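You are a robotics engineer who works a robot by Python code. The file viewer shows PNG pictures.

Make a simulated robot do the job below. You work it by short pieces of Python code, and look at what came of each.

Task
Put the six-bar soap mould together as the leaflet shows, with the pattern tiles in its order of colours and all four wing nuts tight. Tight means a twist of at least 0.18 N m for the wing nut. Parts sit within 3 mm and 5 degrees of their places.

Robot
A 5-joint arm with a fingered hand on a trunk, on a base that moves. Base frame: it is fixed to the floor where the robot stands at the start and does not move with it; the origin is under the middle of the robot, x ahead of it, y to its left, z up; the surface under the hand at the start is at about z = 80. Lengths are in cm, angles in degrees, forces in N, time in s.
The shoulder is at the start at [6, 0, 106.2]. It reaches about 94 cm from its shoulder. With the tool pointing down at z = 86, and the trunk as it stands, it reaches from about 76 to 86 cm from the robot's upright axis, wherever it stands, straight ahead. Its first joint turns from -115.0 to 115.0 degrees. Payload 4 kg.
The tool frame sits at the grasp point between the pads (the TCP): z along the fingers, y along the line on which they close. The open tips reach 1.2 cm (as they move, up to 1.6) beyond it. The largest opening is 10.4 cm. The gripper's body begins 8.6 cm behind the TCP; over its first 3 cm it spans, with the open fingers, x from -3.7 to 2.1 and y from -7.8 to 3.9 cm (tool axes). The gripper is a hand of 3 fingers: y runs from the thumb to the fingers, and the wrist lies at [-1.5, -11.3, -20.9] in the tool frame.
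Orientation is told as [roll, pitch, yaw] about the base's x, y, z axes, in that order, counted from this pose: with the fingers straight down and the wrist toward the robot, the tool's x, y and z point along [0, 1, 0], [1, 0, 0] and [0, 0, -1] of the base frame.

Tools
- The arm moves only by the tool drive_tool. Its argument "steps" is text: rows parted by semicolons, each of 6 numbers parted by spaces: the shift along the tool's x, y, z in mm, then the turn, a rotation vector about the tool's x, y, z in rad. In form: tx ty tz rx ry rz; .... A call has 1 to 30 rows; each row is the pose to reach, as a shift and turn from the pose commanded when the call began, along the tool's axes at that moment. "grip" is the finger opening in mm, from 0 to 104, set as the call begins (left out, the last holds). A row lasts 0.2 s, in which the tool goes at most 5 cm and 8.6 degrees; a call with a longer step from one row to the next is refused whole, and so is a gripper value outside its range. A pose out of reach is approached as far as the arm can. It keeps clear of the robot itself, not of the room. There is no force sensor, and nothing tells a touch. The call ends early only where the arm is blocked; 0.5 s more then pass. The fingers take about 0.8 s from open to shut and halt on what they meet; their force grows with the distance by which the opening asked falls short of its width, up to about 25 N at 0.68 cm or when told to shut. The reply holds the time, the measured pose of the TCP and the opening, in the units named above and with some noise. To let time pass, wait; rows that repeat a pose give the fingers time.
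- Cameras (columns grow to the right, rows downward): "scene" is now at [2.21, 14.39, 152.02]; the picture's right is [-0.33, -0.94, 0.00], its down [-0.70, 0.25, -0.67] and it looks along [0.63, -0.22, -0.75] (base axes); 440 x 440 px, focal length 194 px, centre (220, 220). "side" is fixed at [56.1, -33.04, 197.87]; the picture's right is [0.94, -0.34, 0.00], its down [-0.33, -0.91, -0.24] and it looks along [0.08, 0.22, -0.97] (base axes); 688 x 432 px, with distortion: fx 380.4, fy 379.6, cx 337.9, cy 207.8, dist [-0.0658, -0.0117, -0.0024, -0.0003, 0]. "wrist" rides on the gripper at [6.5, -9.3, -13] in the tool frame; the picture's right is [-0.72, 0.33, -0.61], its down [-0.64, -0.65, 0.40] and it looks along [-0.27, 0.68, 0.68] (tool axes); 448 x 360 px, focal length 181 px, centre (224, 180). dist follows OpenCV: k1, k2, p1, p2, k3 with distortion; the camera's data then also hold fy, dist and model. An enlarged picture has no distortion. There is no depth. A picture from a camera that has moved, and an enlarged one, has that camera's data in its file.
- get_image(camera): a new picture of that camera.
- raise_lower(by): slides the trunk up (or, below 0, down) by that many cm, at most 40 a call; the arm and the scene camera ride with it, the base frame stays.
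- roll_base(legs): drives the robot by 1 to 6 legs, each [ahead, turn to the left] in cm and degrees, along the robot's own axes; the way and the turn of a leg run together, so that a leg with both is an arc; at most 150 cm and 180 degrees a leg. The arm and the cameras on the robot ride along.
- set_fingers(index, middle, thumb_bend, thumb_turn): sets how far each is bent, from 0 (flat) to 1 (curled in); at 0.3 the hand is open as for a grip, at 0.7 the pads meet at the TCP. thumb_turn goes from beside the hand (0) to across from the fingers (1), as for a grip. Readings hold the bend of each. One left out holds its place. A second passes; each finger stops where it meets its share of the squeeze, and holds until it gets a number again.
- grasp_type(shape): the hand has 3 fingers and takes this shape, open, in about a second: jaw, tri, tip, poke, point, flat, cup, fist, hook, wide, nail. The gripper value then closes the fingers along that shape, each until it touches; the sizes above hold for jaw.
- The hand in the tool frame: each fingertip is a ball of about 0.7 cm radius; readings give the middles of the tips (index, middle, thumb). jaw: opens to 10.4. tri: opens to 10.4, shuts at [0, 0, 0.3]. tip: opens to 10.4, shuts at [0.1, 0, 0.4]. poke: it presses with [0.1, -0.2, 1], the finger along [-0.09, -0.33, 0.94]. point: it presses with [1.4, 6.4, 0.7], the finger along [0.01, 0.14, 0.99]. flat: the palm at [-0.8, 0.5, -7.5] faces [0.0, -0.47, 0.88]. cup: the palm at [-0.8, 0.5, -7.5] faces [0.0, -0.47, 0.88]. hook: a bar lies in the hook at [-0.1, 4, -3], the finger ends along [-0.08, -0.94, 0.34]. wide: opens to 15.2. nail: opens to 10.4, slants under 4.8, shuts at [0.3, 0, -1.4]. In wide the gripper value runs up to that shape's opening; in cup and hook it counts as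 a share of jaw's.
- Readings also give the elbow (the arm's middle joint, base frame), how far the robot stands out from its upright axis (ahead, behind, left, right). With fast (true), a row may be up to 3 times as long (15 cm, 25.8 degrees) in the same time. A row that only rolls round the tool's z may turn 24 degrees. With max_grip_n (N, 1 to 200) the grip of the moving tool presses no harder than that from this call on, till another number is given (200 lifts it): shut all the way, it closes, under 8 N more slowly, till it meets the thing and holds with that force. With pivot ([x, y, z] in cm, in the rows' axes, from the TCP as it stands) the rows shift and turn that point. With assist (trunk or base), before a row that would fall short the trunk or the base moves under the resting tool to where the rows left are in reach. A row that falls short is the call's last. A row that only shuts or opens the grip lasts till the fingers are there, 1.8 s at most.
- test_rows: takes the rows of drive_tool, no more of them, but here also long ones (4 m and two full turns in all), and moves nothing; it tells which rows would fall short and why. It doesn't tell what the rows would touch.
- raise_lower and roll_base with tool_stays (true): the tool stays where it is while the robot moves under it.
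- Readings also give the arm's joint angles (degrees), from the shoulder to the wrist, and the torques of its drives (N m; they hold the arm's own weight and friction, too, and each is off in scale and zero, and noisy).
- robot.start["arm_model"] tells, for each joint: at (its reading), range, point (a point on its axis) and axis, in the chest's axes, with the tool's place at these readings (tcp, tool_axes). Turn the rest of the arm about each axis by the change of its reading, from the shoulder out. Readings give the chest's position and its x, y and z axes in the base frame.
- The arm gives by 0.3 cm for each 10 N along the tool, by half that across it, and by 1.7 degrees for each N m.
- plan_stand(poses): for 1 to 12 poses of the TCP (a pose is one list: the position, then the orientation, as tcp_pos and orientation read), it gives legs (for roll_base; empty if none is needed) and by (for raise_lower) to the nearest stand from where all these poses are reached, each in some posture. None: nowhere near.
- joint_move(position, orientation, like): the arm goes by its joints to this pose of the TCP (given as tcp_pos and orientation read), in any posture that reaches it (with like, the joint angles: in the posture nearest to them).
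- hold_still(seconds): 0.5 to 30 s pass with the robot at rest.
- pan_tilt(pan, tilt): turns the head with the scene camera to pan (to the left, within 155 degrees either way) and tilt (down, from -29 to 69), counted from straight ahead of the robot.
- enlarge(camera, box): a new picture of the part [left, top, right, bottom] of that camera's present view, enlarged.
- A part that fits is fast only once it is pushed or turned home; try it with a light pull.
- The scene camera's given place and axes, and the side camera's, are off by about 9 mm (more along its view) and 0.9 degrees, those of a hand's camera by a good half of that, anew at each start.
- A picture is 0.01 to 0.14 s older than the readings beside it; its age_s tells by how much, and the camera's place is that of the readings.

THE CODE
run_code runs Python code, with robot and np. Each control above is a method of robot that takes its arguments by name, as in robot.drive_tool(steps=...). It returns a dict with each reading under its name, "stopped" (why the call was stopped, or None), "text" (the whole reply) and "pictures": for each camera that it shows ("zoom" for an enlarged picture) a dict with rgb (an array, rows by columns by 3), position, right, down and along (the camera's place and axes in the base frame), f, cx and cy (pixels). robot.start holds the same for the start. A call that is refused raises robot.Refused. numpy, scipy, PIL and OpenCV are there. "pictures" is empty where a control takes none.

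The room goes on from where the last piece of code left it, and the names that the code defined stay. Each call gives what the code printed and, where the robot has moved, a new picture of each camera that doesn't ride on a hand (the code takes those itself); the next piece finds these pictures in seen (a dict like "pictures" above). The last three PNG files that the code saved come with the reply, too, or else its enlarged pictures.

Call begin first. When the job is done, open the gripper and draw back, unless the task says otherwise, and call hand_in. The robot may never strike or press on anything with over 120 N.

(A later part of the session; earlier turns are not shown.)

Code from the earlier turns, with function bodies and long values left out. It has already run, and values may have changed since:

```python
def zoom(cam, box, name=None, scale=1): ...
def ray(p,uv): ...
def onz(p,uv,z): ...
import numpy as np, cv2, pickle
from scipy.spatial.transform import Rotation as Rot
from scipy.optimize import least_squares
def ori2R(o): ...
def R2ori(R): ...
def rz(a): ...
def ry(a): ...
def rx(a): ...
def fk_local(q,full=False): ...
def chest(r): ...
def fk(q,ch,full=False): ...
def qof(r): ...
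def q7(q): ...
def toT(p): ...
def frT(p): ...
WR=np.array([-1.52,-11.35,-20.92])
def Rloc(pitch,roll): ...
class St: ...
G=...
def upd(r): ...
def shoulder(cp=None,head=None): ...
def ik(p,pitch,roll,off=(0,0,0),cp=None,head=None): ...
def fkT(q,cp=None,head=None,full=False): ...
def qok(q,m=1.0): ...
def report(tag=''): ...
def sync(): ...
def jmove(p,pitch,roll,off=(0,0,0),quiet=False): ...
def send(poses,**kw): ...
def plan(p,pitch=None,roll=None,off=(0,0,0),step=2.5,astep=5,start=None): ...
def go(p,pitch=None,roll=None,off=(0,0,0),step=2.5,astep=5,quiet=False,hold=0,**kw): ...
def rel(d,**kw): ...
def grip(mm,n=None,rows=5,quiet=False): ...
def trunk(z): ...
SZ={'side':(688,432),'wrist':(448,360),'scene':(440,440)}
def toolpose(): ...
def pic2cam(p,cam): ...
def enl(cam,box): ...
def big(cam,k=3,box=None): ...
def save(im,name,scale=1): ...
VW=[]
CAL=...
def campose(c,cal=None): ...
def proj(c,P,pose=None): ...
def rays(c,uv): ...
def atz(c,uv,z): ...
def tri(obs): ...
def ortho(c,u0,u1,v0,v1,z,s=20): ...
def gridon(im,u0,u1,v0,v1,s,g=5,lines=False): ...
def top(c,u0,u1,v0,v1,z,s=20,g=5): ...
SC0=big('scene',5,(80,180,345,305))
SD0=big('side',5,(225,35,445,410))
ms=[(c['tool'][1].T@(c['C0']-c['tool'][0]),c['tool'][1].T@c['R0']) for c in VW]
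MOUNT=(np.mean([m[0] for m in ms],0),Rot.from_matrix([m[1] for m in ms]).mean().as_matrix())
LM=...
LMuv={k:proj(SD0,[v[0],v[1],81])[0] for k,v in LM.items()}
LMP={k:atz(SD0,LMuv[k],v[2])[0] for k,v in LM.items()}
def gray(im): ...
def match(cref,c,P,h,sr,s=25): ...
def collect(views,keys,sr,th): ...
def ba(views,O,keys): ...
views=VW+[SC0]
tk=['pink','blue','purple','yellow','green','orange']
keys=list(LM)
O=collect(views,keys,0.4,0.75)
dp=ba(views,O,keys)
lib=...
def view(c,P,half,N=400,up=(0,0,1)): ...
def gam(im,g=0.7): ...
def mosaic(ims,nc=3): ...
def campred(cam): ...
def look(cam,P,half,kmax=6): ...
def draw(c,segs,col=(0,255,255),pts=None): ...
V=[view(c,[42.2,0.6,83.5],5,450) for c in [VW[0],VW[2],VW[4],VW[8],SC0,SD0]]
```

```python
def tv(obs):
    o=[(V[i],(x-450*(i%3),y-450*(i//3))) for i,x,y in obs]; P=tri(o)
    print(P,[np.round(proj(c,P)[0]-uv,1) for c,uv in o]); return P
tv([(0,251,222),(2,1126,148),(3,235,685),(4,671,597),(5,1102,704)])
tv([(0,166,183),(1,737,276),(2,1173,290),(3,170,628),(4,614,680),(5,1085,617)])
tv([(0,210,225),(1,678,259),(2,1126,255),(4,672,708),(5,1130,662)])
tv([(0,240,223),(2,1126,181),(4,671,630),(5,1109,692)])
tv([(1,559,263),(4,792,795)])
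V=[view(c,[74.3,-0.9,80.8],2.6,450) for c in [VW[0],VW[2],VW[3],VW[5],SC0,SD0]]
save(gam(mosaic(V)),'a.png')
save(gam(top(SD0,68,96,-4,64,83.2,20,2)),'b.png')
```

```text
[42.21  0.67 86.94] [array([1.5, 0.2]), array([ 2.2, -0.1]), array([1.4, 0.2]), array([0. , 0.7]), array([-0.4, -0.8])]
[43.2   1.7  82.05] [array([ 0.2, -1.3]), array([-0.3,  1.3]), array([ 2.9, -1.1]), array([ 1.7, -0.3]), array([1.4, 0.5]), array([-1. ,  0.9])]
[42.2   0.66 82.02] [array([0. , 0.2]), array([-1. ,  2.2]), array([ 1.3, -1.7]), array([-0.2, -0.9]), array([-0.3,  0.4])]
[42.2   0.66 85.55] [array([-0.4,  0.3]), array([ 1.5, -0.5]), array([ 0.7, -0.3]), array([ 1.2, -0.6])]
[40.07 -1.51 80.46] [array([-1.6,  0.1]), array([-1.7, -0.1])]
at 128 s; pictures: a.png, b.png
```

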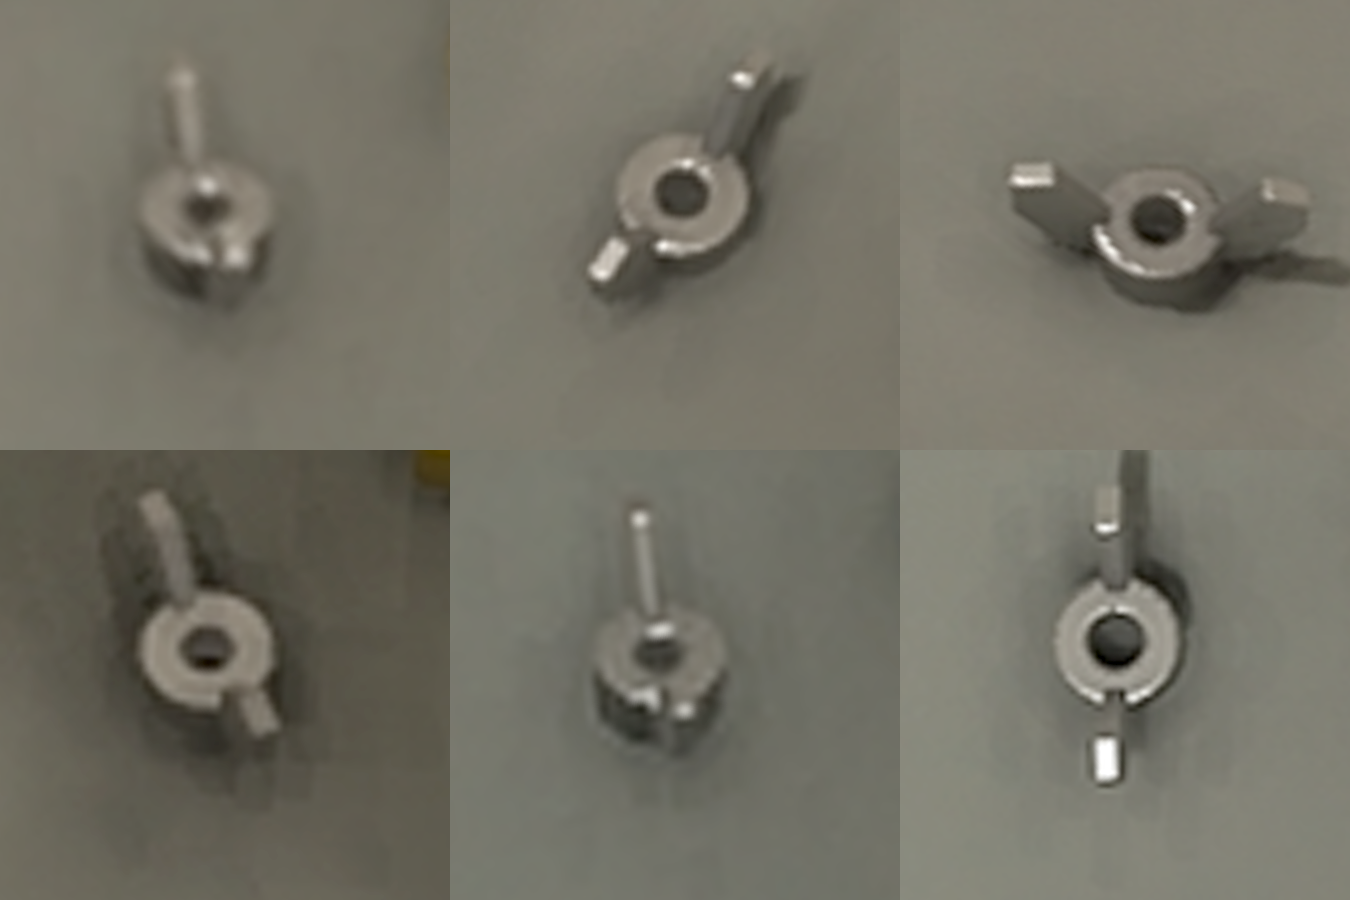

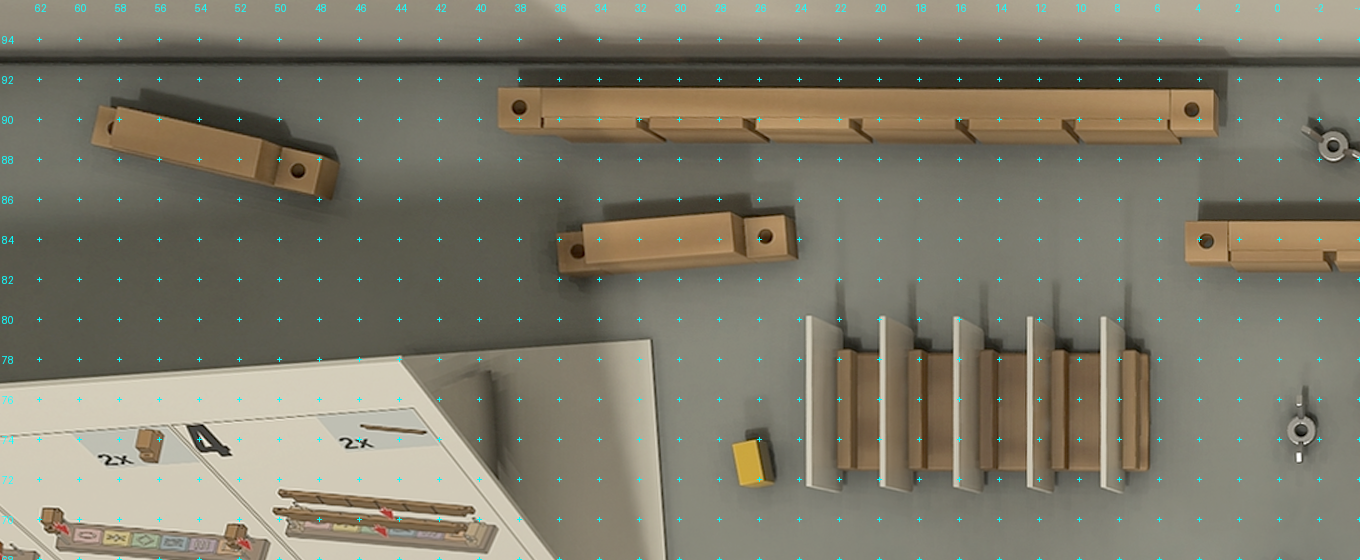

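```python
lib = r'''
from scipy.ndimage import map_coordinates
def box_edges(lo,hi):
    E=[]
    for ax in range(3):
        a1,a2=[(1,2),(0,2),(0,1)][ax]
        for s1 in (0,1):
            for s2 in (0,1):
                a=np.zeros(3);b=np.zeros(3);a[ax]=lo[ax];b[ax]=hi[ax]
                a[a1]=b[a1]=(lo,hi)[s1][a1];a[a2]=b[a2]=(lo,hi)[s2][a2]
                E.append((a,b))
    return E
def prism_edges(poly,w0,w1):
    """poly: list of (y,z); extruded along x from w0 to w1"""
    E=[];n=len(poly)
    for i in range(n):
        a,b=poly[i],poly[(i+1)%n]
        for w in (w0,w1): E.append((np.array([w,*a]),np.array([w,*b])))
        E.append((np.array([w0,*a]),np.array([w1,*a])))
    return E
def hidden(P,C,boxes,eps=0.03):
    h=np.zeros(len(P),bool); d=C-P; d=np.where(np.abs(d)<1e-9,1e-9,d)
    for lo,hi in boxes:
        t0=(np.array(lo)+eps-P)/d; t1=(np.array(hi)-eps-P)/d
        tn=np.minimum(t0,t1).max(1); tf=np.maximum(t0,t1).min(1)
        h|=(tn<tf)&(tf>0)
    return h
def fitmodel(model,x0,cams,free=None,radii=(0.5,0.3,0.15,0.1),ds=0.3,thr=2.5,mask=None,prior=None,verbose=True):
    """model(x)->(edges,boxes,R,t) in object axes"""
    x=np.array(x0,float); free=list(range(len(x))) if free is None else list(free)
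    E=model(x)[0]; idx=[];fr=[]
    for i,(a,b) in enumerate(E):
        n=max(1,int(np.linalg.norm(b-a)/ds)); idx+=[i]*n; fr+=list((np.arange(n)+.5)/n*.86+.07)
    idx=np.array(idx);fr=np.array(fr)[:,None]
    def P_(x):
        E,B,R,t=model(x);A=np.array([e[0] for e in E])[idx];Bb=np.array([e[1] for e in E])[idx]
        L=A+(Bb-A)*fr; T=(Bb-A);T/=np.linalg.norm(T,axis=1)[:,None]
        return L,L@R.T+t,T@R.T,B,R,t
    for c in cams:
        if '_f' not in c: c['_f']=cv2.GaussianBlur(np.sqrt(c['rgb'].astype(np.float32))*16,(0,0),0.8)
    poses=[campose(c) for c in cams]
    for rad in radii:
        L,W,T,B,R,t=P_(x); obs=[]
        for c,ps in zip(cams,poses):
            ok=~hidden(L,R.T@(ps[0]-t),B); uv=proj(c,W,ps); h,w=c['rgb'].shape[:2]
            dep=((W-ps[0])@ps[1])[:,2]
            ok&=(uv[:,0]>6)&(uv[:,0]<w-7)&(uv[:,1]>6)&(uv[:,1]<h-7)&(dep>2)
            if mask is not None: ok&=mask(c,W,ps)
            if not ok.any(): continue
            I=np.where(ok)[0]; tg=proj(c,W[I]+.01*T[I],ps)-uv[I]; tg/=np.linalg.norm(tg,axis=1)[:,None]+1e-9; nn=np.c_[-tg[:,1],tg[:,0]]
            sc=c['f']/np.median(dep[I]); r=max(2.0,rad*sc); s=np.arange(-r-1,r+1.01,0.5)
            prof=0
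            for o in (-2,0,2):
                Q=uv[I][:,None]+nn[:,None]*s[None,:,None]+o*tg[:,None]
                prof=prof+np.stack([map_coordinates(c['_f'][...,k],[Q[...,1],Q[...,0]],order=1,mode='nearest') for k in range(3)],-1)/3
            g=np.linalg.norm(prof[:,2:]-prof[:,:-2],axis=2); s2=s[1:-1]
            loc=np.zeros_like(g,bool); loc[:,1:-1]=(g[:,1:-1]>=g[:,2:])&(g[:,1:-1]>g[:,:-2])
            sco=np.where(loc,g*np.exp(-.5*(s2/r)**2*1.5),0); j=sco.argmax(1).clip(1,len(s2)-2); k=np.arange(len(I))
            good=(sco[k,j]>0)&(g[k,j]>thr); den=g[k,j-1]-2*g[k,j]+g[k,j+1]
            d=s2[j]+.5*np.where(den<0,(g[k,j-1]-g[k,j+1])/(2*np.minimum(den,-1e-6)),0).clip(-1,1)
            wt=np.sqrt(np.minimum(g[k,j]/10,1))/sc
            obs.append((c,ps,I[good],nn[good],((uv[I]*nn).sum(1)+d)[good],wt[good]))
        def res(y):
            z=x.copy();z[free]=y;W=P_(z)[1]
            r=[((proj(c,W[I],ps)*nn).sum(1)-d)*wt for c,ps,I,nn,d,wt in obs]
            r.append((y-np.array(x0,float)[free])*(1e-3 if prior is None else 0.03/np.array(prior,float)[free]))
            return np.concatenate(r)
        s=least_squares(res,x[free],loss='cauchy',f_scale=max(0.025,rad/5),max_nfev=15); x[free]=s.x
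    if verbose: print('fit',np.round(x,2),'n',len(s.fun),'med %.3f'%np.median(np.abs(s.fun)))
    return x
def overlay(model,x,c,col=(0,255,255)):
    E,B,R,t=model(x);C=campose(c)[0];segs=[]
    for a,b in E:
        n=max(2,int(np.linalg.norm(b-a)/.25));s=np.linspace(0,1,n+1)[:,None];L=a+(b-a)*s
        h=hidden((L[1:]+L[:-1])/2,R.T@(C-t),B);W=L@R.T+t
        segs+=[(W[i],W[i+1]) for i in range(0,n,2) if not h[i]]
    return draw(c,segs,col)
def poseR(x): return rz(x[3])@ry(x[4])@rx(x[5])
# x = u,v,z(top),yaw,pitch,roll, sizes
def m_box(x):
    lo=np.array([-x[6]/2,-x[7]/2,-x[8]]);hi=np.array([x[6]/2,x[7]/2,0]);return box_edges(lo,hi),[(lo,hi)],poseR(x),x[:3]
def m_end(x):  # long axis y; sizes: width, length, height, lap length, lap height
    w,L,H,l,h=x[6:11]
    poly=[(-L/2,-H),(L/2,-H),(L/2,h-H),(L/2-l,h-H),(L/2-l,0),(l-L/2,0),(l-L/2,h-H),(-L/2,h-H)]
    return prism_edges(poly,-w/2,w/2),[((-w/2,-L/2,-H),(w/2,L/2,h-H)),((-w/2,l-L/2,-H),(w/2,L/2-l,0))],poseR(x),x[:3]
def m_rail(x):
    w,L,H,l,h=x[6:11]
    poly=[(-L/2,0),(L/2,0),(L/2,-h),(L/2-l,-h),(L/2-l,-H),(l-L/2,-H),(l-L/2,-h),(-L/2,-h)]
    return prism_edges(poly,-w/2,w/2),[((-w/2,-L/2,-h),(w/2,L/2,0)),((-w/2,l-L/2,-H),(w/2,L/2-l,0))],poseR(x),x[:3]
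'''
open('lib6.py','w').write(lib); exec(lib)
ALL=VW+[SC0,SD0]
TILE={}
for k,yaw in zip(tk,[90,-35,2,60,-15,104]):
    TILE[k]=fitmodel(m_box,[*LMP[k][:2],81.2,yaw,0,0,7.3,4.8,1.1],ALL,free=[0,1,2,3,6,7,8])
RA=fitmodel(m_rail,[90.55,21.1,83.7,-0.2,0,0,2,35.7,3.5,2.1,1.75],ALL,free=[0,1,2,3,6,7,8,9,10])
RB=fitmodel(m_rail,[83.9,-13.3,83.7,0,0,0,2,35.7,3.5,2.1,1.75],ALL,free=[0,1,2,3,6,7,8,9,10])
EA=fitmodel(m_end,[84.1,30.9,83.7,4,0,0,2,11.5,3.5,2.1,1.75],ALL,free=[0,1,2,3,6,7,8,9,10])
DV=[fitmodel(m_box,[75.9,v,84.4,0,0,0,8.4,0.25,4.0],ALL,free=[0,1,2,3,6,7,8]) for v in (23.2,19.6,15.9,12.3,8.6)]
V=[overlay(m_rail,RB,view(VW[3],[84,-3,82],10,450)),overlay(m_end,EA,view(VW[1],EA[:3],8,450)),overlay(m_box,DV[2],view(VW[5],DV[2][:3],10,450)),overlay(m_box,TILE['blue'],view(VW[0],TILE['blue'][:3],6,450)),overlay(m_box,DV[4],view(SC0,DV[2][:3],10,450)),overlay(m_end,EA,view(SD0,EA[:3],8,450))]
save(gam(mosaic(V)),'a.png')
```

```text
fit [62.35 24.34 80.97 90.13  0.    0.    7.27  4.77 -0.  ] n 1417 med 0.018
fit [ 63.07   0.54  81.02 -36.72   0.     0.     7.26   4.73  -0.  ] n 1775 med 0.020
fit [45.7  -7.69 80.99  2.23  0.    0.    7.27  4.74  0.95] n 1318 med 0.023
fit [76.39 -8.52 81.01 59.94  0.    0.    7.24  4.77  0.95] n 1490 med 0.033
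fit [ 76.25 -19.04  81.   -15.87   0.     0.     7.28   4.73   1.02] n 1225 med 0.031
fit [ 75.54 -34.14  80.99 102.83   0.     0.     7.26   4.76   0.97] n 1058 med 0.029
fit [90.51 21.12 83.5  -0.2   0.    0.    1.99 35.68  3.6   2.14  1.7 ] n 2500 med 0.036
fit [ 83.88 -13.13  83.54  -0.02   0.     0.     2.    35.63   3.6    2.15   1.71] n 3721 med 0.026
fit [84.07 30.98 83.47  4.67  0.    0.    2.   11.6   3.55  2.09  1.75] n 960 med 0.031
fit [75.75 22.9  85.22  0.31  0.    0.    8.5  -0.    4.73] n 748 med 0.024
fit [75.72 19.24 85.18 -0.51  0.    0.    8.46  0.    3.81] n 769 med 0.029
fit [75.72 15.66 85.77 -0.2   0.    0.    8.45 -0.    4.32] n 750 med 0.017
fit [75.71 12.06 85.77 -0.27  0.    0.    8.44  0.    4.61] n 849 med 0.023
fit [75.73  8.47 85.81 -0.34  0.    0.    8.49 -0.    5.52] n 853 med 0.022
at 128 s; pictures: a.png
```

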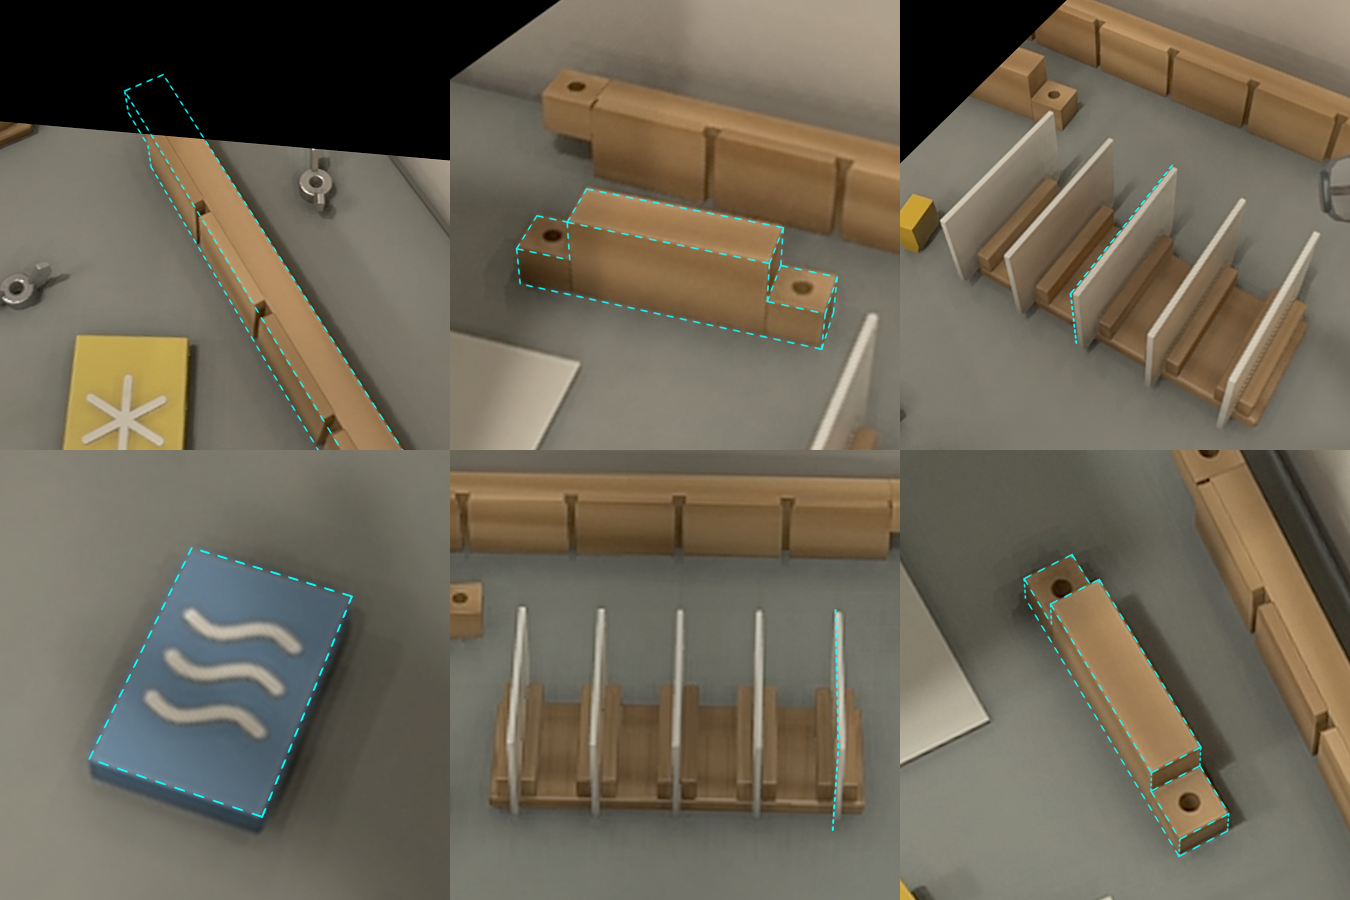

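```python
upd(robot.grasp_type(shape='jaw'))
go([55,-10,120],-20,0); go([68,-8,124],-45,90)
def handview(c,half=11,N=450,ctr=(0,-2,-5)):
    p,R=c['tool']; return view(c,p+R@np.array(ctr),half,N,up=-R[:,2])
V=[]
def snap():
    p,R=toolpose(); c=look('side',p+R@np.array([0,-2,-5]),12); V.append(handview(c)); print(G.r['shape'],G.r['finger_gap'],G.r['fingertips'])
grip(75,quiet=True); snap()
grip(20,quiet=True); snap()
upd(robot.grasp_type(shape='tip')); grip(85,quiet=True); snap()
grip(15,quiet=True); snap()
upd(robot.grasp_type(shape='nail')); grip(15,quiet=True); snap()
upd(robot.grasp_type(shape='poke')); snap()
upd(robot.grasp_type(shape='tri')); grip(85,quiet=True); snap()
upd(robot.grasp_type(shape='jaw')); upd(robot.set_fingers(index=0.76,middle=0.76,thumb_bend=0.68)); snap()
upd(robot.set_fingers(index=0.8,middle=0.8,thumb_bend=0.6)); snap()
save(gam(mosaic(V)),'a.png')
```

```text
go tcp [ 55.    -9.99 120.  ] fk [ 55.03 -10.04 119.98] q [ 34.7  -1.1 130.2  -6.1   0.1] az -15.4 pitch -20.0 gap 9.44 err [0.   0.01 0.  ] rot [ 0.1 -0.  -0.1]
go tcp [ 67.99  -7.98 123.93] fk [ 67.97  -8.   123.99] q [ 31.6  20.  122.9 -44.8  90.1] az -12.3 pitch -44.9 gap 9.44 err [-0.01  0.02 -0.07] rot [ 0.1  0.1 -0. ]
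jaw 7.66 [[0.62, 4.37, 0.41], [-1.13, 4.38, 0.45], [0.0, -4.6, 0.36]]
jaw 1.9 [[0.57, 1.67, 0.42], [-1.11, 1.66, 0.44], [0.0, -1.77, 0.29]]
tip 8.64 [[-0.07, 4.92, 0.34], [-0.85, -0.37, -4.77], [0.02, -5.08, 0.32]]
tip 1.52 [[0.09, 1.35, 0.4], [-0.85, -0.37, -4.77], [0.01, -1.62, 0.32]]
nail 1.47 [[0.34, 1.42, -1.52], [-0.82, -0.38, -4.7], [0.3, -1.51, -1.49]]
poke 0.0 [[0.2, 0.66, 0.5], [-1.08, -0.3, -4.4], [1.15, 0.18, -3.8]]
tri 8.49 [[0.73, 4.88, 0.38], [-0.88, 4.92, 0.41], [-0.03, -4.93, 0.26]]
fingers 0.92 [[0.65, 1.27, 0.71], [-1.11, 1.05, -0.05], [0.58, -1.06, 0.32]]
fingers 1.01 [[0.63, 0.45, 0.25], [-1.05, -1.01, -1.58], [0.49, -2.26, 0.3]]
at 158 s; pictures: scene, side, a.png
```

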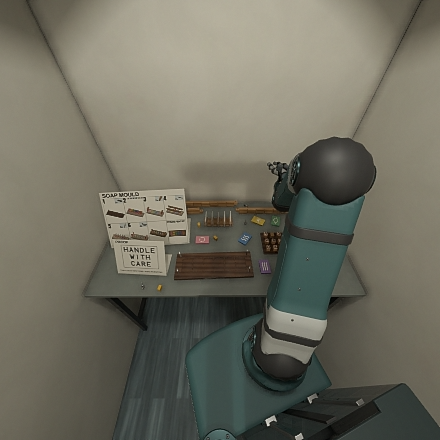

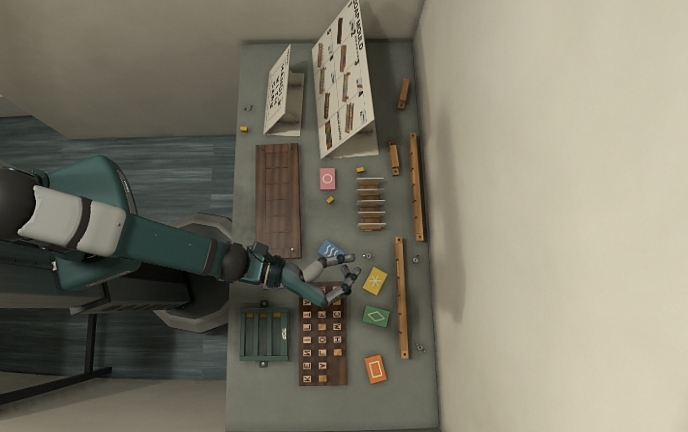

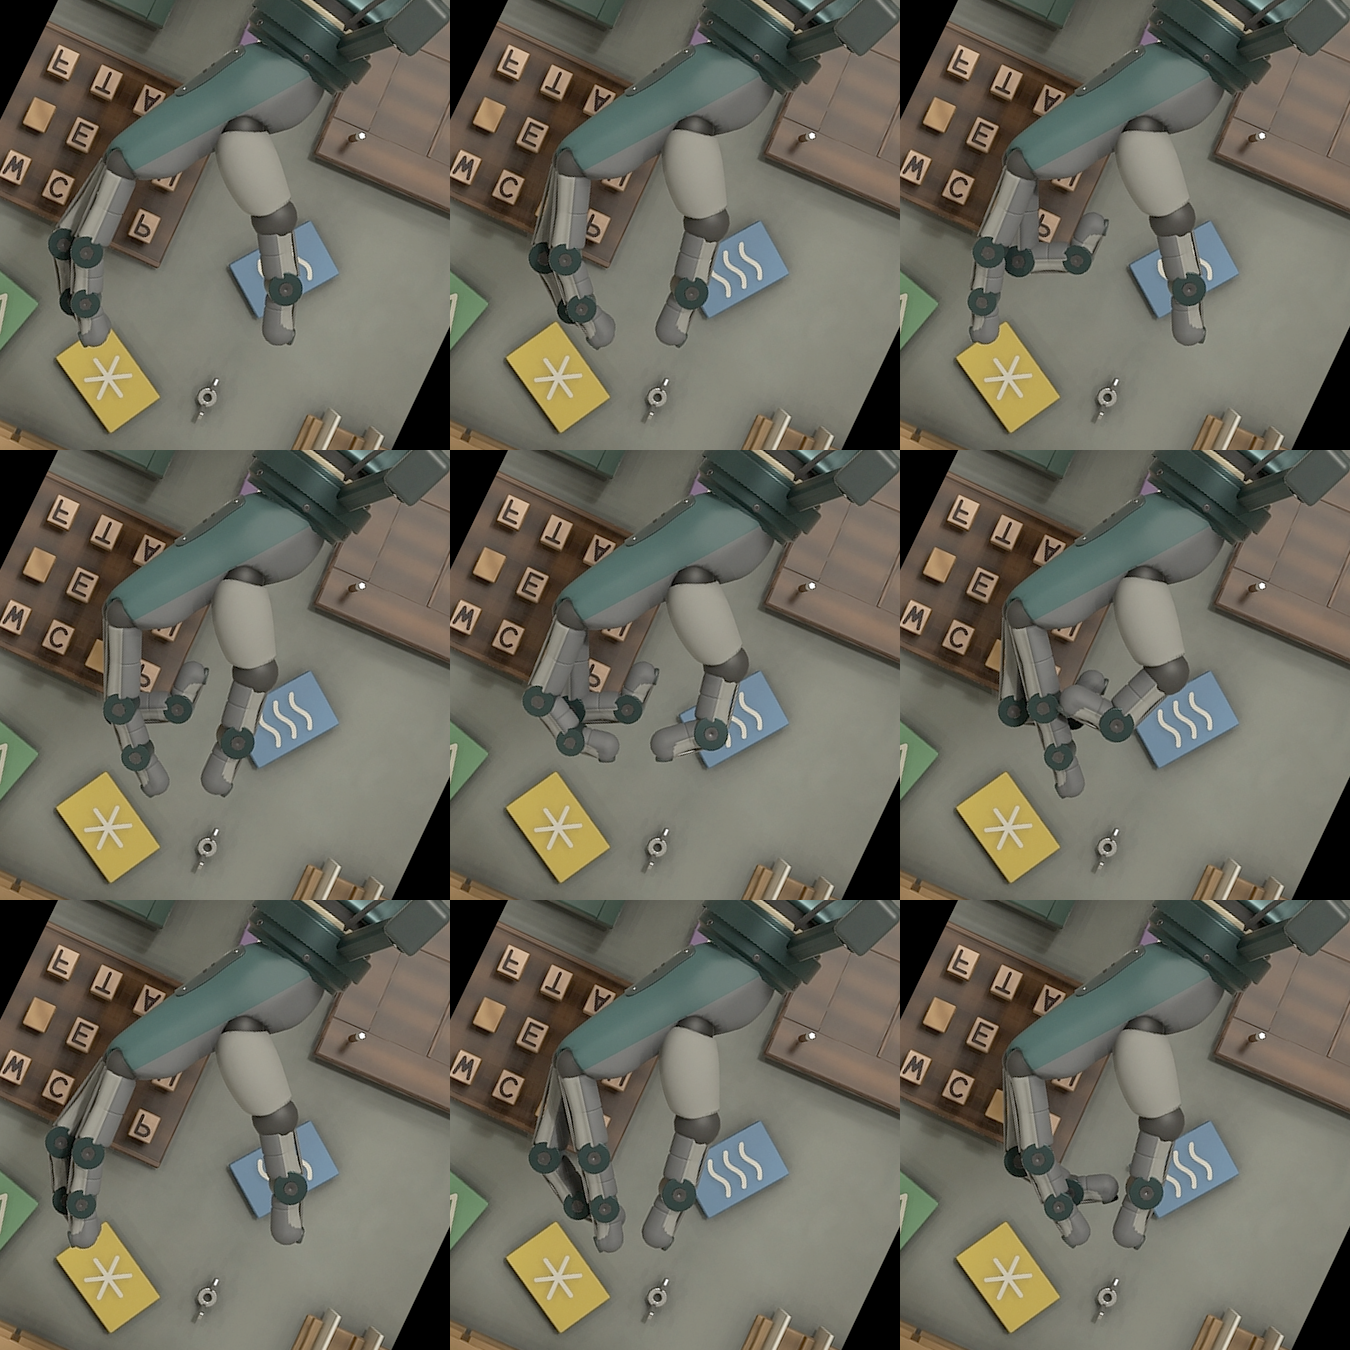

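```python
upd(robot.grasp_type(shape='jaw'))
go([55,-10,120],-20,0); go([50,0,118],0,0)
A=enl('scene',(90,175,200,285)); B=enl('side',(220,0,460,170))
save(A,'a.png',2); save(B,'b.png',2)
Cc=enl('side',(0,120,300,360)); save(gam(Cc['rgb'],0.6),'c.png',2)
```

```text
go tcp [ 55.03 -10.03 119.98] fk [ 54.99  -9.93 119.99] q [ 34.6  -1.2 130.3  -6.1   0.2] az -15.3 pitch -20.0 gap 10.27 err [ 0.03 -0.03 -0.02] rot [ 0.2 -0.  -0. ]
go tcp [ 49.95  -0.19 118.03] fk [ 49.91  -0.07 118.03] q [ 23.9  -4.1 127.4  19.9  -0.2] az -4.6 pitch 0.2 gap 10.27 err [-0.05 -0.19  0.03] rot [-0.1  0.2  0.1]
at 167 s; pictures: scene, side, a.png, b.png, c.png
```

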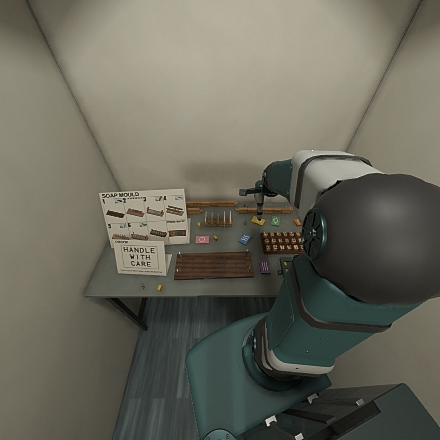

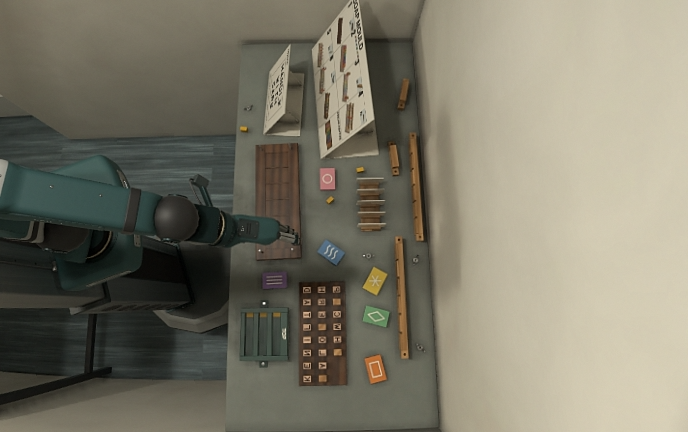

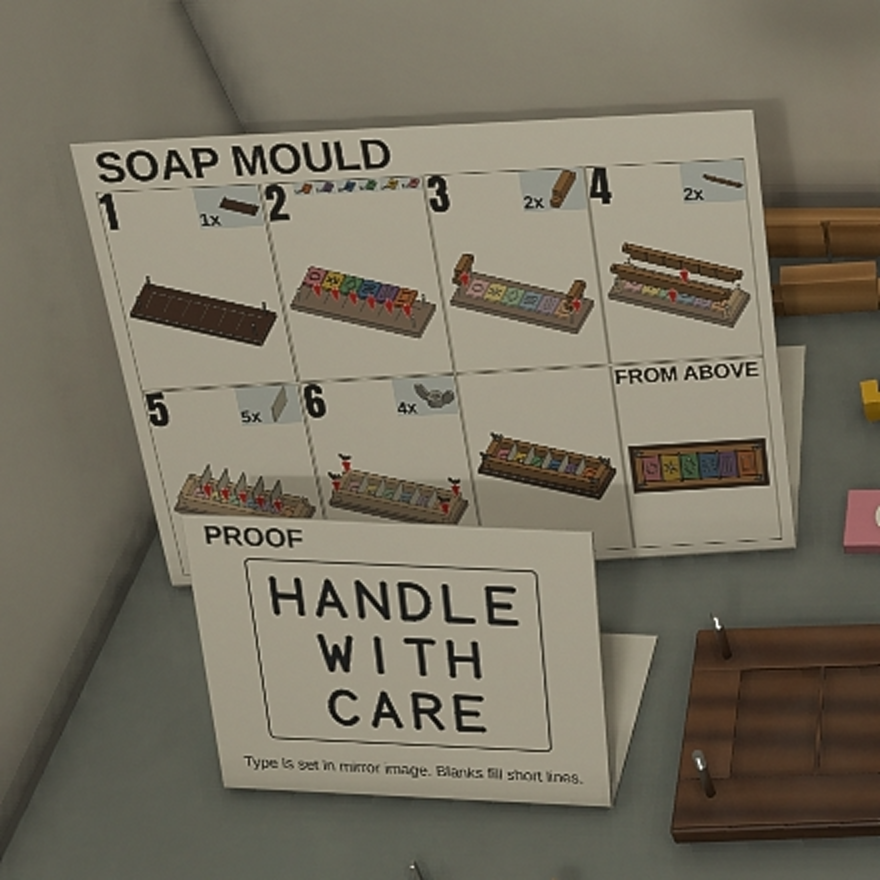

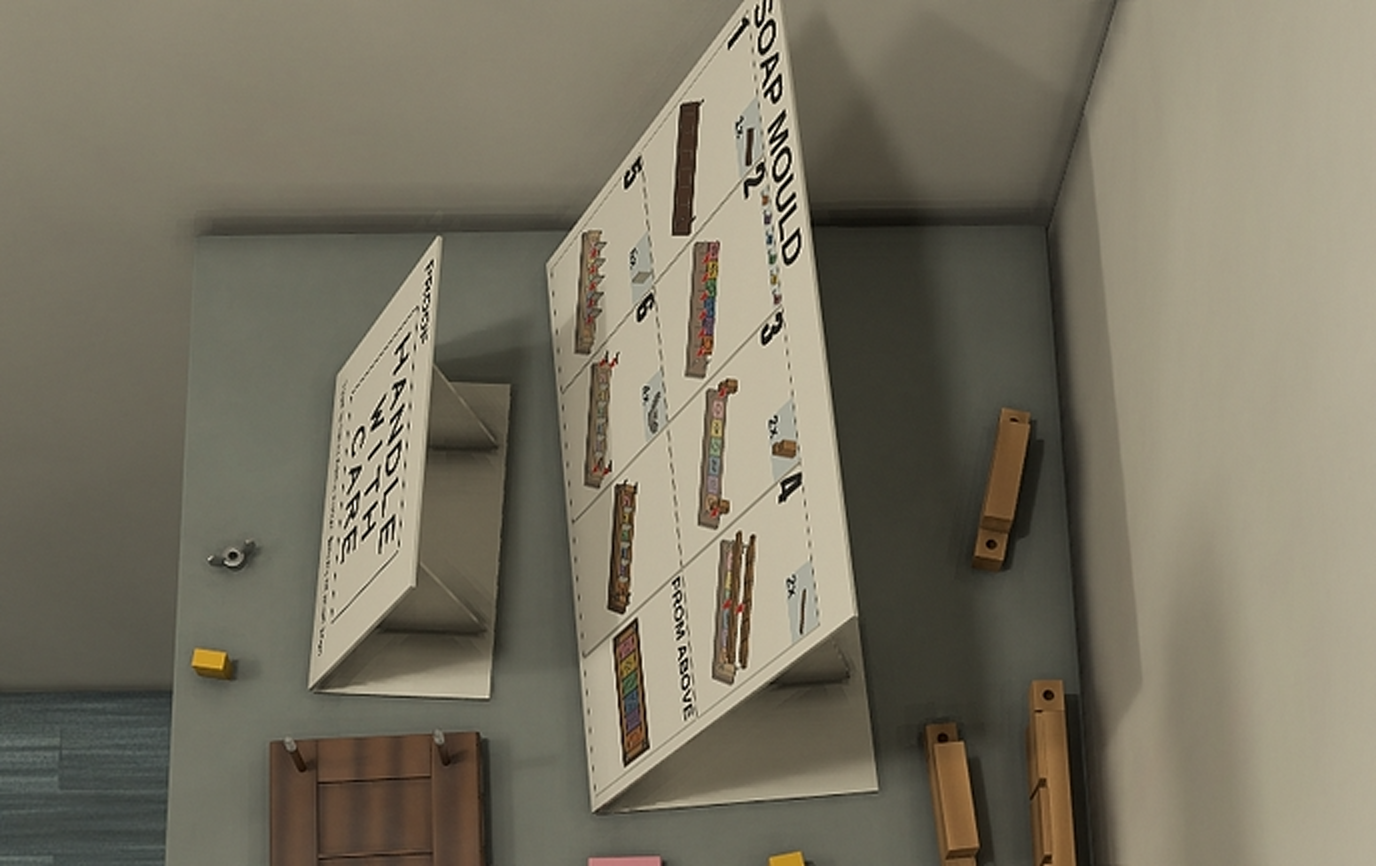

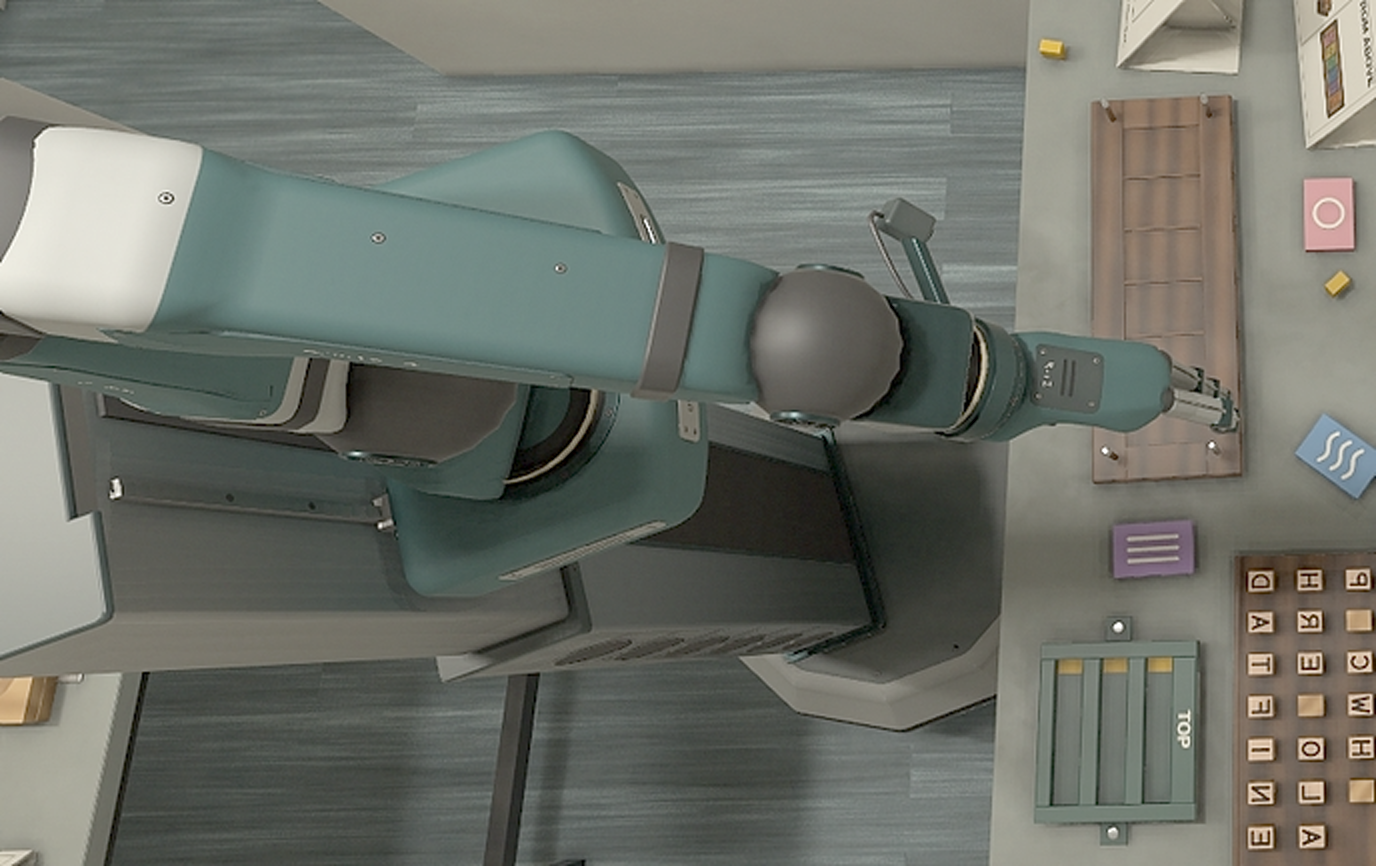

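```python
h=lambda x,y:(x/2-.25,y/2-.25)
print('leaf TR',tri([(A,h(752,111)),(B,h(857,615))]),'BR',tri([(A,h(795,547)),(B,h(594,811))]),'BL',tri([(A,h(171,585)),(B,h(547,265))]),'foot',atz(B,h(878,791),80.2))
print('proof TR',tri([(A,h(592,533)),(B,h(415,585))]),'TL',tri([(A,h(187,518)),(B,h(440,237))]),'BR',tri([(A,h(611,806)),(B,h(310,690))]),'BL',atz(B,h(337,376),80),'foot',atz(B,[h(490,698),h(510,384)],80.2))
print('table',atz(B,[h(195,236),h(1046,226),h(1100,866),h(166,866)],80))
Rb=rz(G.head)
for nm,uv,z in [('col low',[(885,625),(832,440),(790,660)],28),('col mid',[(580,567),(588,628),(440,680)],105),('col top',[(100,515),(110,618),(0,655)],145),('chest',[(555,130),(620,175),(705,500),(430,595),(395,520)],108),('base',[(905,730),(800,712),(995,695)],15)]:
    print(nm,atz(Cc,[h(*p) for p in uv],z)@Rb)
print(atz(Cc,[h(445,73),h(1000,68)],0))
EB=fitmodel(m_end,[88.6,53.5,83.5,-12,0,0,2,11.6,3.5,2.1,1.75],[SD0],free=[0,1,3])
V=[overlay(m_end,EB,view(SD0,EB[:3],8,450)),view(VW[1],[92,6,82],8,450),view(VW[2],[92,2,82],8,450)]
save(gam(mosaic(V)),'a.png')
```

```text
leaf TR [ 75.32  32.43 106.23] BR [60.34 31.41 80.28] BL [57.4  73.25 80.36] foot [[79.41 32.62 80.2 ]]
proof TR [50.28 40.01 95.79] TL [51.56 63.77 95.79] BR [41.21 40.49 80.32] BL [[42.45 64.66 80.  ]] foot [[53.39 39.77 80.2 ]
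 [54.73 63.71 80.2 ]]
table [[31.95 76.22 80.  ]
 [93.65 76.19 80.  ]
 [93.99 27.13 80.  ]
 [31.94 28.21 80.  ]]
col low [[ -2.31 -14.3   28.  ]
 [ -2.56  11.84  28.  ]
 [-15.09 -14.26  28.  ]]
col mid [[  4.4  -11.5  105.  ]
 [  4.02 -15.94 105.  ]
 [ -6.57 -15.81 105.  ]]
col top [[  8.25 -12.05 145.  ]
 [  8.09 -16.45 145.  ]
 [  3.74 -16.38 145.  ]]
chest [[ 11.24  20.76 108.  ]
 [ 15.07  15.47 108.  ]
 [ 15.35 -10.69 108.  ]
 [ -4.13 -10.47 108.  ]
 [ -5.47  -4.44 108.  ]]
base [[ -7.93 -27.46  15.  ]
 [-20.95 -20.04  15.  ]
 [  5.09 -27.35  15.  ]]
[[-88.21  78.06   0.  ]
 [  5.64  77.43   0.  ]]
fit [ 88.63  53.57  83.5  -13.36   0.     0.     2.    11.6    3.5    2.1    1.75] n 160 med 0.026
at 167 s; pictures: a.png
```

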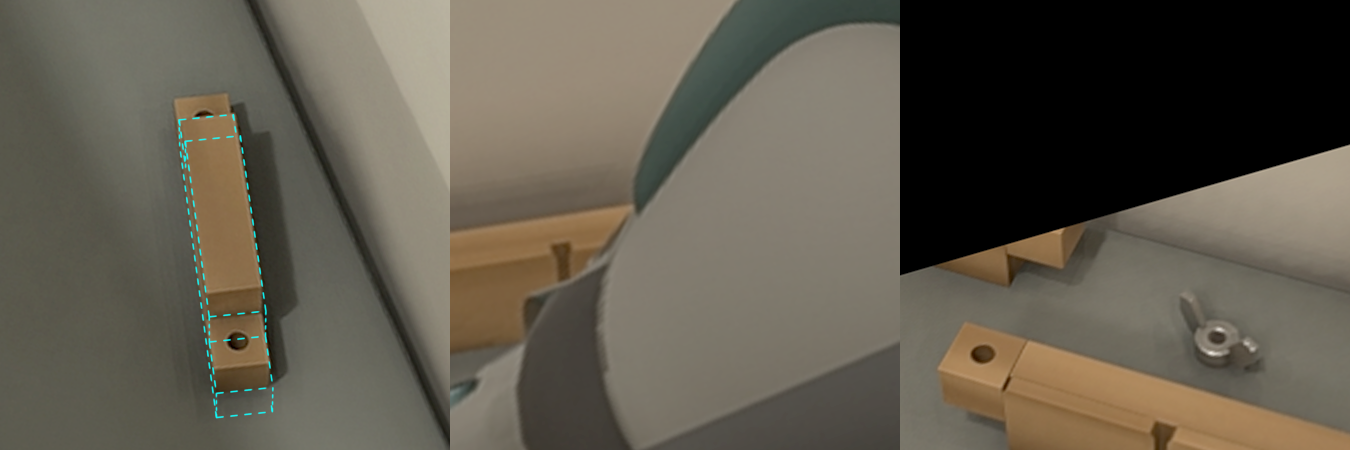

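```python
lib = r'''
from scipy.spatial import cKDTree
def m_board(x):  # u,v,z,yaw,0,0, W,L, pocket length, pocket width, pitch, rod du, rod dv
    W,L,pl,pw,pt,ru,rv=x[6:13]; E=[]
    for s in(-1,1):
        E+=[(np.array([s*W/2,-L/2,0]),np.array([s*W/2,L/2,0])),(np.array([-W/2,s*L/2,0]),np.array([W/2,s*L/2,0]))]
        for i in range(6):
            y=(2.5-i)*pt
            E+=[(np.array([s*pl/2,y-pw/2,0]),np.array([s*pl/2,y+pw/2,0])),(np.array([-pl/2,y+s*pw/2,0]),np.array([pl/2,y+s*pw/2,0]))]
    return E,[],poseR(x),x[:3]
def quadpts(a,b,c,d,ds=0.7):
    a,b,c,d=map(lambda p:np.array(p,float),(a,b,c,d))
    n=int(max(np.linalg.norm(b-a),np.linalg.norm(c-d))/ds)+2;m=int(max(np.linalg.norm(d-a),np.linalg.norm(c-b))/ds)+2
    s=np.linspace(0,1,n)[:,None,None];t=np.linspace(0,1,m)[None,:,None]
    return ((a+(b-a)*s)*(1-t)+(d+(c-d)*s)*t).reshape(-1,3)
def boxpts(u0,u1,v0,v1,z): 
    c=[(u0,v0),(u1,v0),(u1,v1),(u0,v1)]
    return np.vstack([quadpts(*[(*p,z) for p in c])]+[quadpts((*c[i],80),(*c[(i+1)%4],80),(*c[(i+1)%4],z),(*c[i],z)) for i in range(4)])
OBS={'leaflet':np.vstack([quadpts((60.3,31.4,80.2),(57.4,73.3,80.2),(72.4,74.3,106.3),(75.3,32.4,106.3)),quadpts((60,38.5,80),(78.5,39.5,80),(71,39,98),(71,39,98)),quadpts((58,66,80),(76.5,67,80),(69,66.5,98),(69,66.5,98))]),
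 'proof':np.vstack([quadpts((41.2,40.5,80.2),(42.45,64.7,80.2),(51.6,63.8,95.8),(50.3,39.9,95.8)),quadpts((41.5,44.5,80),(53.5,44,80),(48,44.2,91),(48,44.2,91))]),
 'type':boxpts(53.3,67.3,-38.5,-8.6,83.1),'frame':boxpts(36,50.5,-31.5,-13.6,83),'rack':boxpts(71.4,80,6,23.3,85.8)}
OBT={k:cKDTree(v) for k,v in OBS.items()}
def spheres(t,R,q,gap=5,cp=None,head=None):
    g=gap/2+.7
    L=[((0,g,-.6),.85),((0,g*.75+1.4,-1.6),1.4),((-.3,g*.5+2.6,-3.6),1.7),((-.3,g*.25+2.9,-6),1.7),((-.3,2.9,-8.2),2.0),((0,-g,-.6),.9),((0,-g*.85-1.2,-2.3),1.0),((0,-g*.5-2.6,-5.5),1.4),((0,-3.3,-8),2),
       ((-1,0,-10),2.7),((-1.2,-3,-11.5),3.1),((-1.5,-6,-14),3.7),((-1.5,-8.5,-17),3.9),((6.9,-10,-13.8),2.4),((3.5,-8.5,-14.5),1.4),(tuple(WR),4.6)]
    P=[t+R@np.array(p) for p,r in L]; r=[r for p,r in L]
    _,_,S,E,W=fkT(q,cp,head,True)
    for s in np.linspace(.1,1,10): P.append(W+(E-W)*s); r.append(4.3+2.5*s)
    return np.array(P),np.array(r)
def clearance(t,R,q,gap=5,cp=None,head=None,skip=()):
    P,r=spheres(t,R,q,gap,cp,head); o={}
    for k,T in OBT.items():
        if k not in skip: o[k]=(T.query(P)[0]-r).min()
    o['back']=(94.4-P[:,0]-r).min(); o['left']=(76.5-P[:,1]-r).min(); o['right']=(P[:,1]+50-r).min()
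    o['table']=(P[8:,2]-r[8:]-80).min()
    return o
def chk(p,pitch,roll,off=(0,0,0),gap=5,cp=None,head=None):
    t,R,q,az=ik(p,pitch,roll,off,cp,head)
    if not np.all(np.isfinite(q)): print('out of reach'); return
    o=clearance(t,R,q,gap,cp,head); print('q',np.round(q,1),'ok' if qok(q) else 'LIMIT','az %.1f'%az,{k:round(float(v),1) for k,v in o.items() if v<6})
_plan0=plan if '_plan0' not in globals() else _plan0
G.minclear=0.5
def plan(p,pitch=None,roll=None,off=(0,0,0),step=2.5,astep=5,start=None):
    out,e=_plan0(p,pitch,roll,off,step,astep,start)
    off=np.array(off,float); p0,pi0,ro0=start if start is not None else (G.cmd[0]+G.cmd[1]@off,*G.pr); n=len(out)
    for k in range(1,n+1):
        s=k/n; t,R,q,az=ik(p0+(e[0]-p0)*s,pi0+(e[1]-pi0)*s,ro0+(e[2]-ro0)*s,off)
        o=clearance(t,R,q,max(0,G.r['finger_gap'])); m=min(o,key=o.get)
        assert o[m]>G.minclear,('too close',m,o[m],k,n)
    return out,e
def wrap(a): return (a+180)%360-180
def base_ok(u,v,head):
    col=np.array([[-2,14.6,0],[-2,-14.6,0],[-16,14.6,0],[-16,-14.6,0]])@rz(head).T
    return (u+col[:,0].max()<30.0) and -15.5<v<42.5 and u>-12
def swing(az,r=None,z=None):
    """turn the first joint only, to arm azimuth az"""
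    S=shoulder(); t,R=G.cmd; a0=ik(t,*G.pr)[3]; d=wrap(az-a0); n=int(np.ceil(abs(d)/4))
    if abs(d)<1: return
    P=[(S+rz(d*k/n)@(t-S),rz(d*k/n)@R) for k in range(1,n+1)]
    for tt,RR in P:
        q=ik(tt,*G.pr)[2]; assert qok(q),q
        o=clearance(tt,RR,q); assert min(o.values())>2,o
    send(P)
def leg(d,turn):
    for s in np.linspace(0,1,12)[1:]:
        h=G.head+turn*s; cp=G.cp+rz(G.head+turn*s/2)@np.array([d*s,0,0])
        assert base_ok(cp[0],cp[1],h),('base',cp,h)
        t,R=fkT(G.q,cp,h); o=clearance(t,R,G.q,5,cp,h); assert min(o.values())>2,o
    upd(robot.roll_base(legs=[[float(d),float(turn)]])); sync()
def turn_to(h):
    while abs(wrap(h-G.head))>0.4:
        tot=wrap(h-G.head); n=int(np.ceil(abs(tot)/50)); d=tot/n
        az0=-(G.cp[1]-10)*0.7
        a=az0-d/2; j=np.clip(wrap(G.head-a),-108,108)
        if abs(d)>12 or abs(wrap(G.head-G.q[0]-az0))>30: swing(G.head-j)
        leg(0,d)
        if n==1: break
def drive(u,v,h=None,side=None):
    """turn, drive straight (ahead or back), turn"""
    d=np.array([u,v])-G.cp[:2]; D=np.hypot(*d)
    if D>0.15:
        b=np.degrees(np.arctan2(d[1],d[0])); ref=G.head if side is None else side
        c=[(abs(wrap(b-ref))+(0 if h is None else abs(wrap(b-h))),b,D),(abs(wrap(b+180-ref))+(0 if h is None else abs(wrap(b+180-h))),wrap(b+180),-D)]
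        c=[x for x in c if abs(x[1])<125]; _,b,D=min(c)
        turn_to(b)
        az0=-((G.cp[1]+v)/2-10)*0.5
        if abs(wrap(G.head-G.q[0]-az0))>20: swing(G.head-np.clip(wrap(G.head-az0),-108,108))
        leg(D,0)
    if h is not None: turn_to(h)
    print('base',np.round(G.cp,2),'head %.1f'%G.head,'shoulder',np.round(shoulder(),2))
def carry(z=110,r=40,**kw):
    S=shoulder(); t=G.cmd[0]
    if t[2]<z-12: 
        try: go([t[0],t[1],z-12],quiet=True,**kw)
        except AssertionError as e: print('no lift',e); raise
    d=t[:2]-S[:2]; d*=r/np.hypot(*d); go([S[0]+d[0],S[1]+d[1],z],quiet=True,**kw)
'''
open('lib7.py','w').write(lib); exec(lib)
BD=fitmodel(m_board,[46.35,17.55,82.02,1.9,0,0,14,38,7.5,5.0,5.3,4.75,16.8],ALL,free=[0,1,3,6,7,8,9,10],radii=(0.2,0.12,0.08),thr=1.5)
save(gam(overlay(m_board,BD,view(SD0,BD[:3],20,(1400,560),up=(1,0,0)))['rgb']),'a.png')
# rod tips
def blob(c,P,r=0.45):
    im=ortho(c,P[0]-1,P[0]+1,P[1]-1,P[1]+1,P[2],60); return im
rods=[BD[:3]+rz(BD[3])@np.array([a*4.75,b*16.8,4.92]) for a,b in[(-1,1),(1,1),(-1,-1),(1,-1)]]
print(np.array(rods))
ims=[]
for c in (SD0,SC0,VW[6],VW[8]):
    for P in rods:
        im=gam(blob(c,P)).copy(); cv2.circle(im,(60,60),18,(0,255,255),1); ims.append(im)
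save(mosaic(ims,8),'b.png')
```

```text
fit [46.41 17.56 82.02  1.89  0.    0.   13.58 37.78  7.59  5.1   5.3   4.75 16.8 ] n 6013 med 0.027
[[41.11 34.19 86.94]
 [50.6  34.51 86.94]
 [42.21  0.61 86.94]
 [51.71  0.93 86.94]]
at 167 s; pictures: a.png, b.png
```

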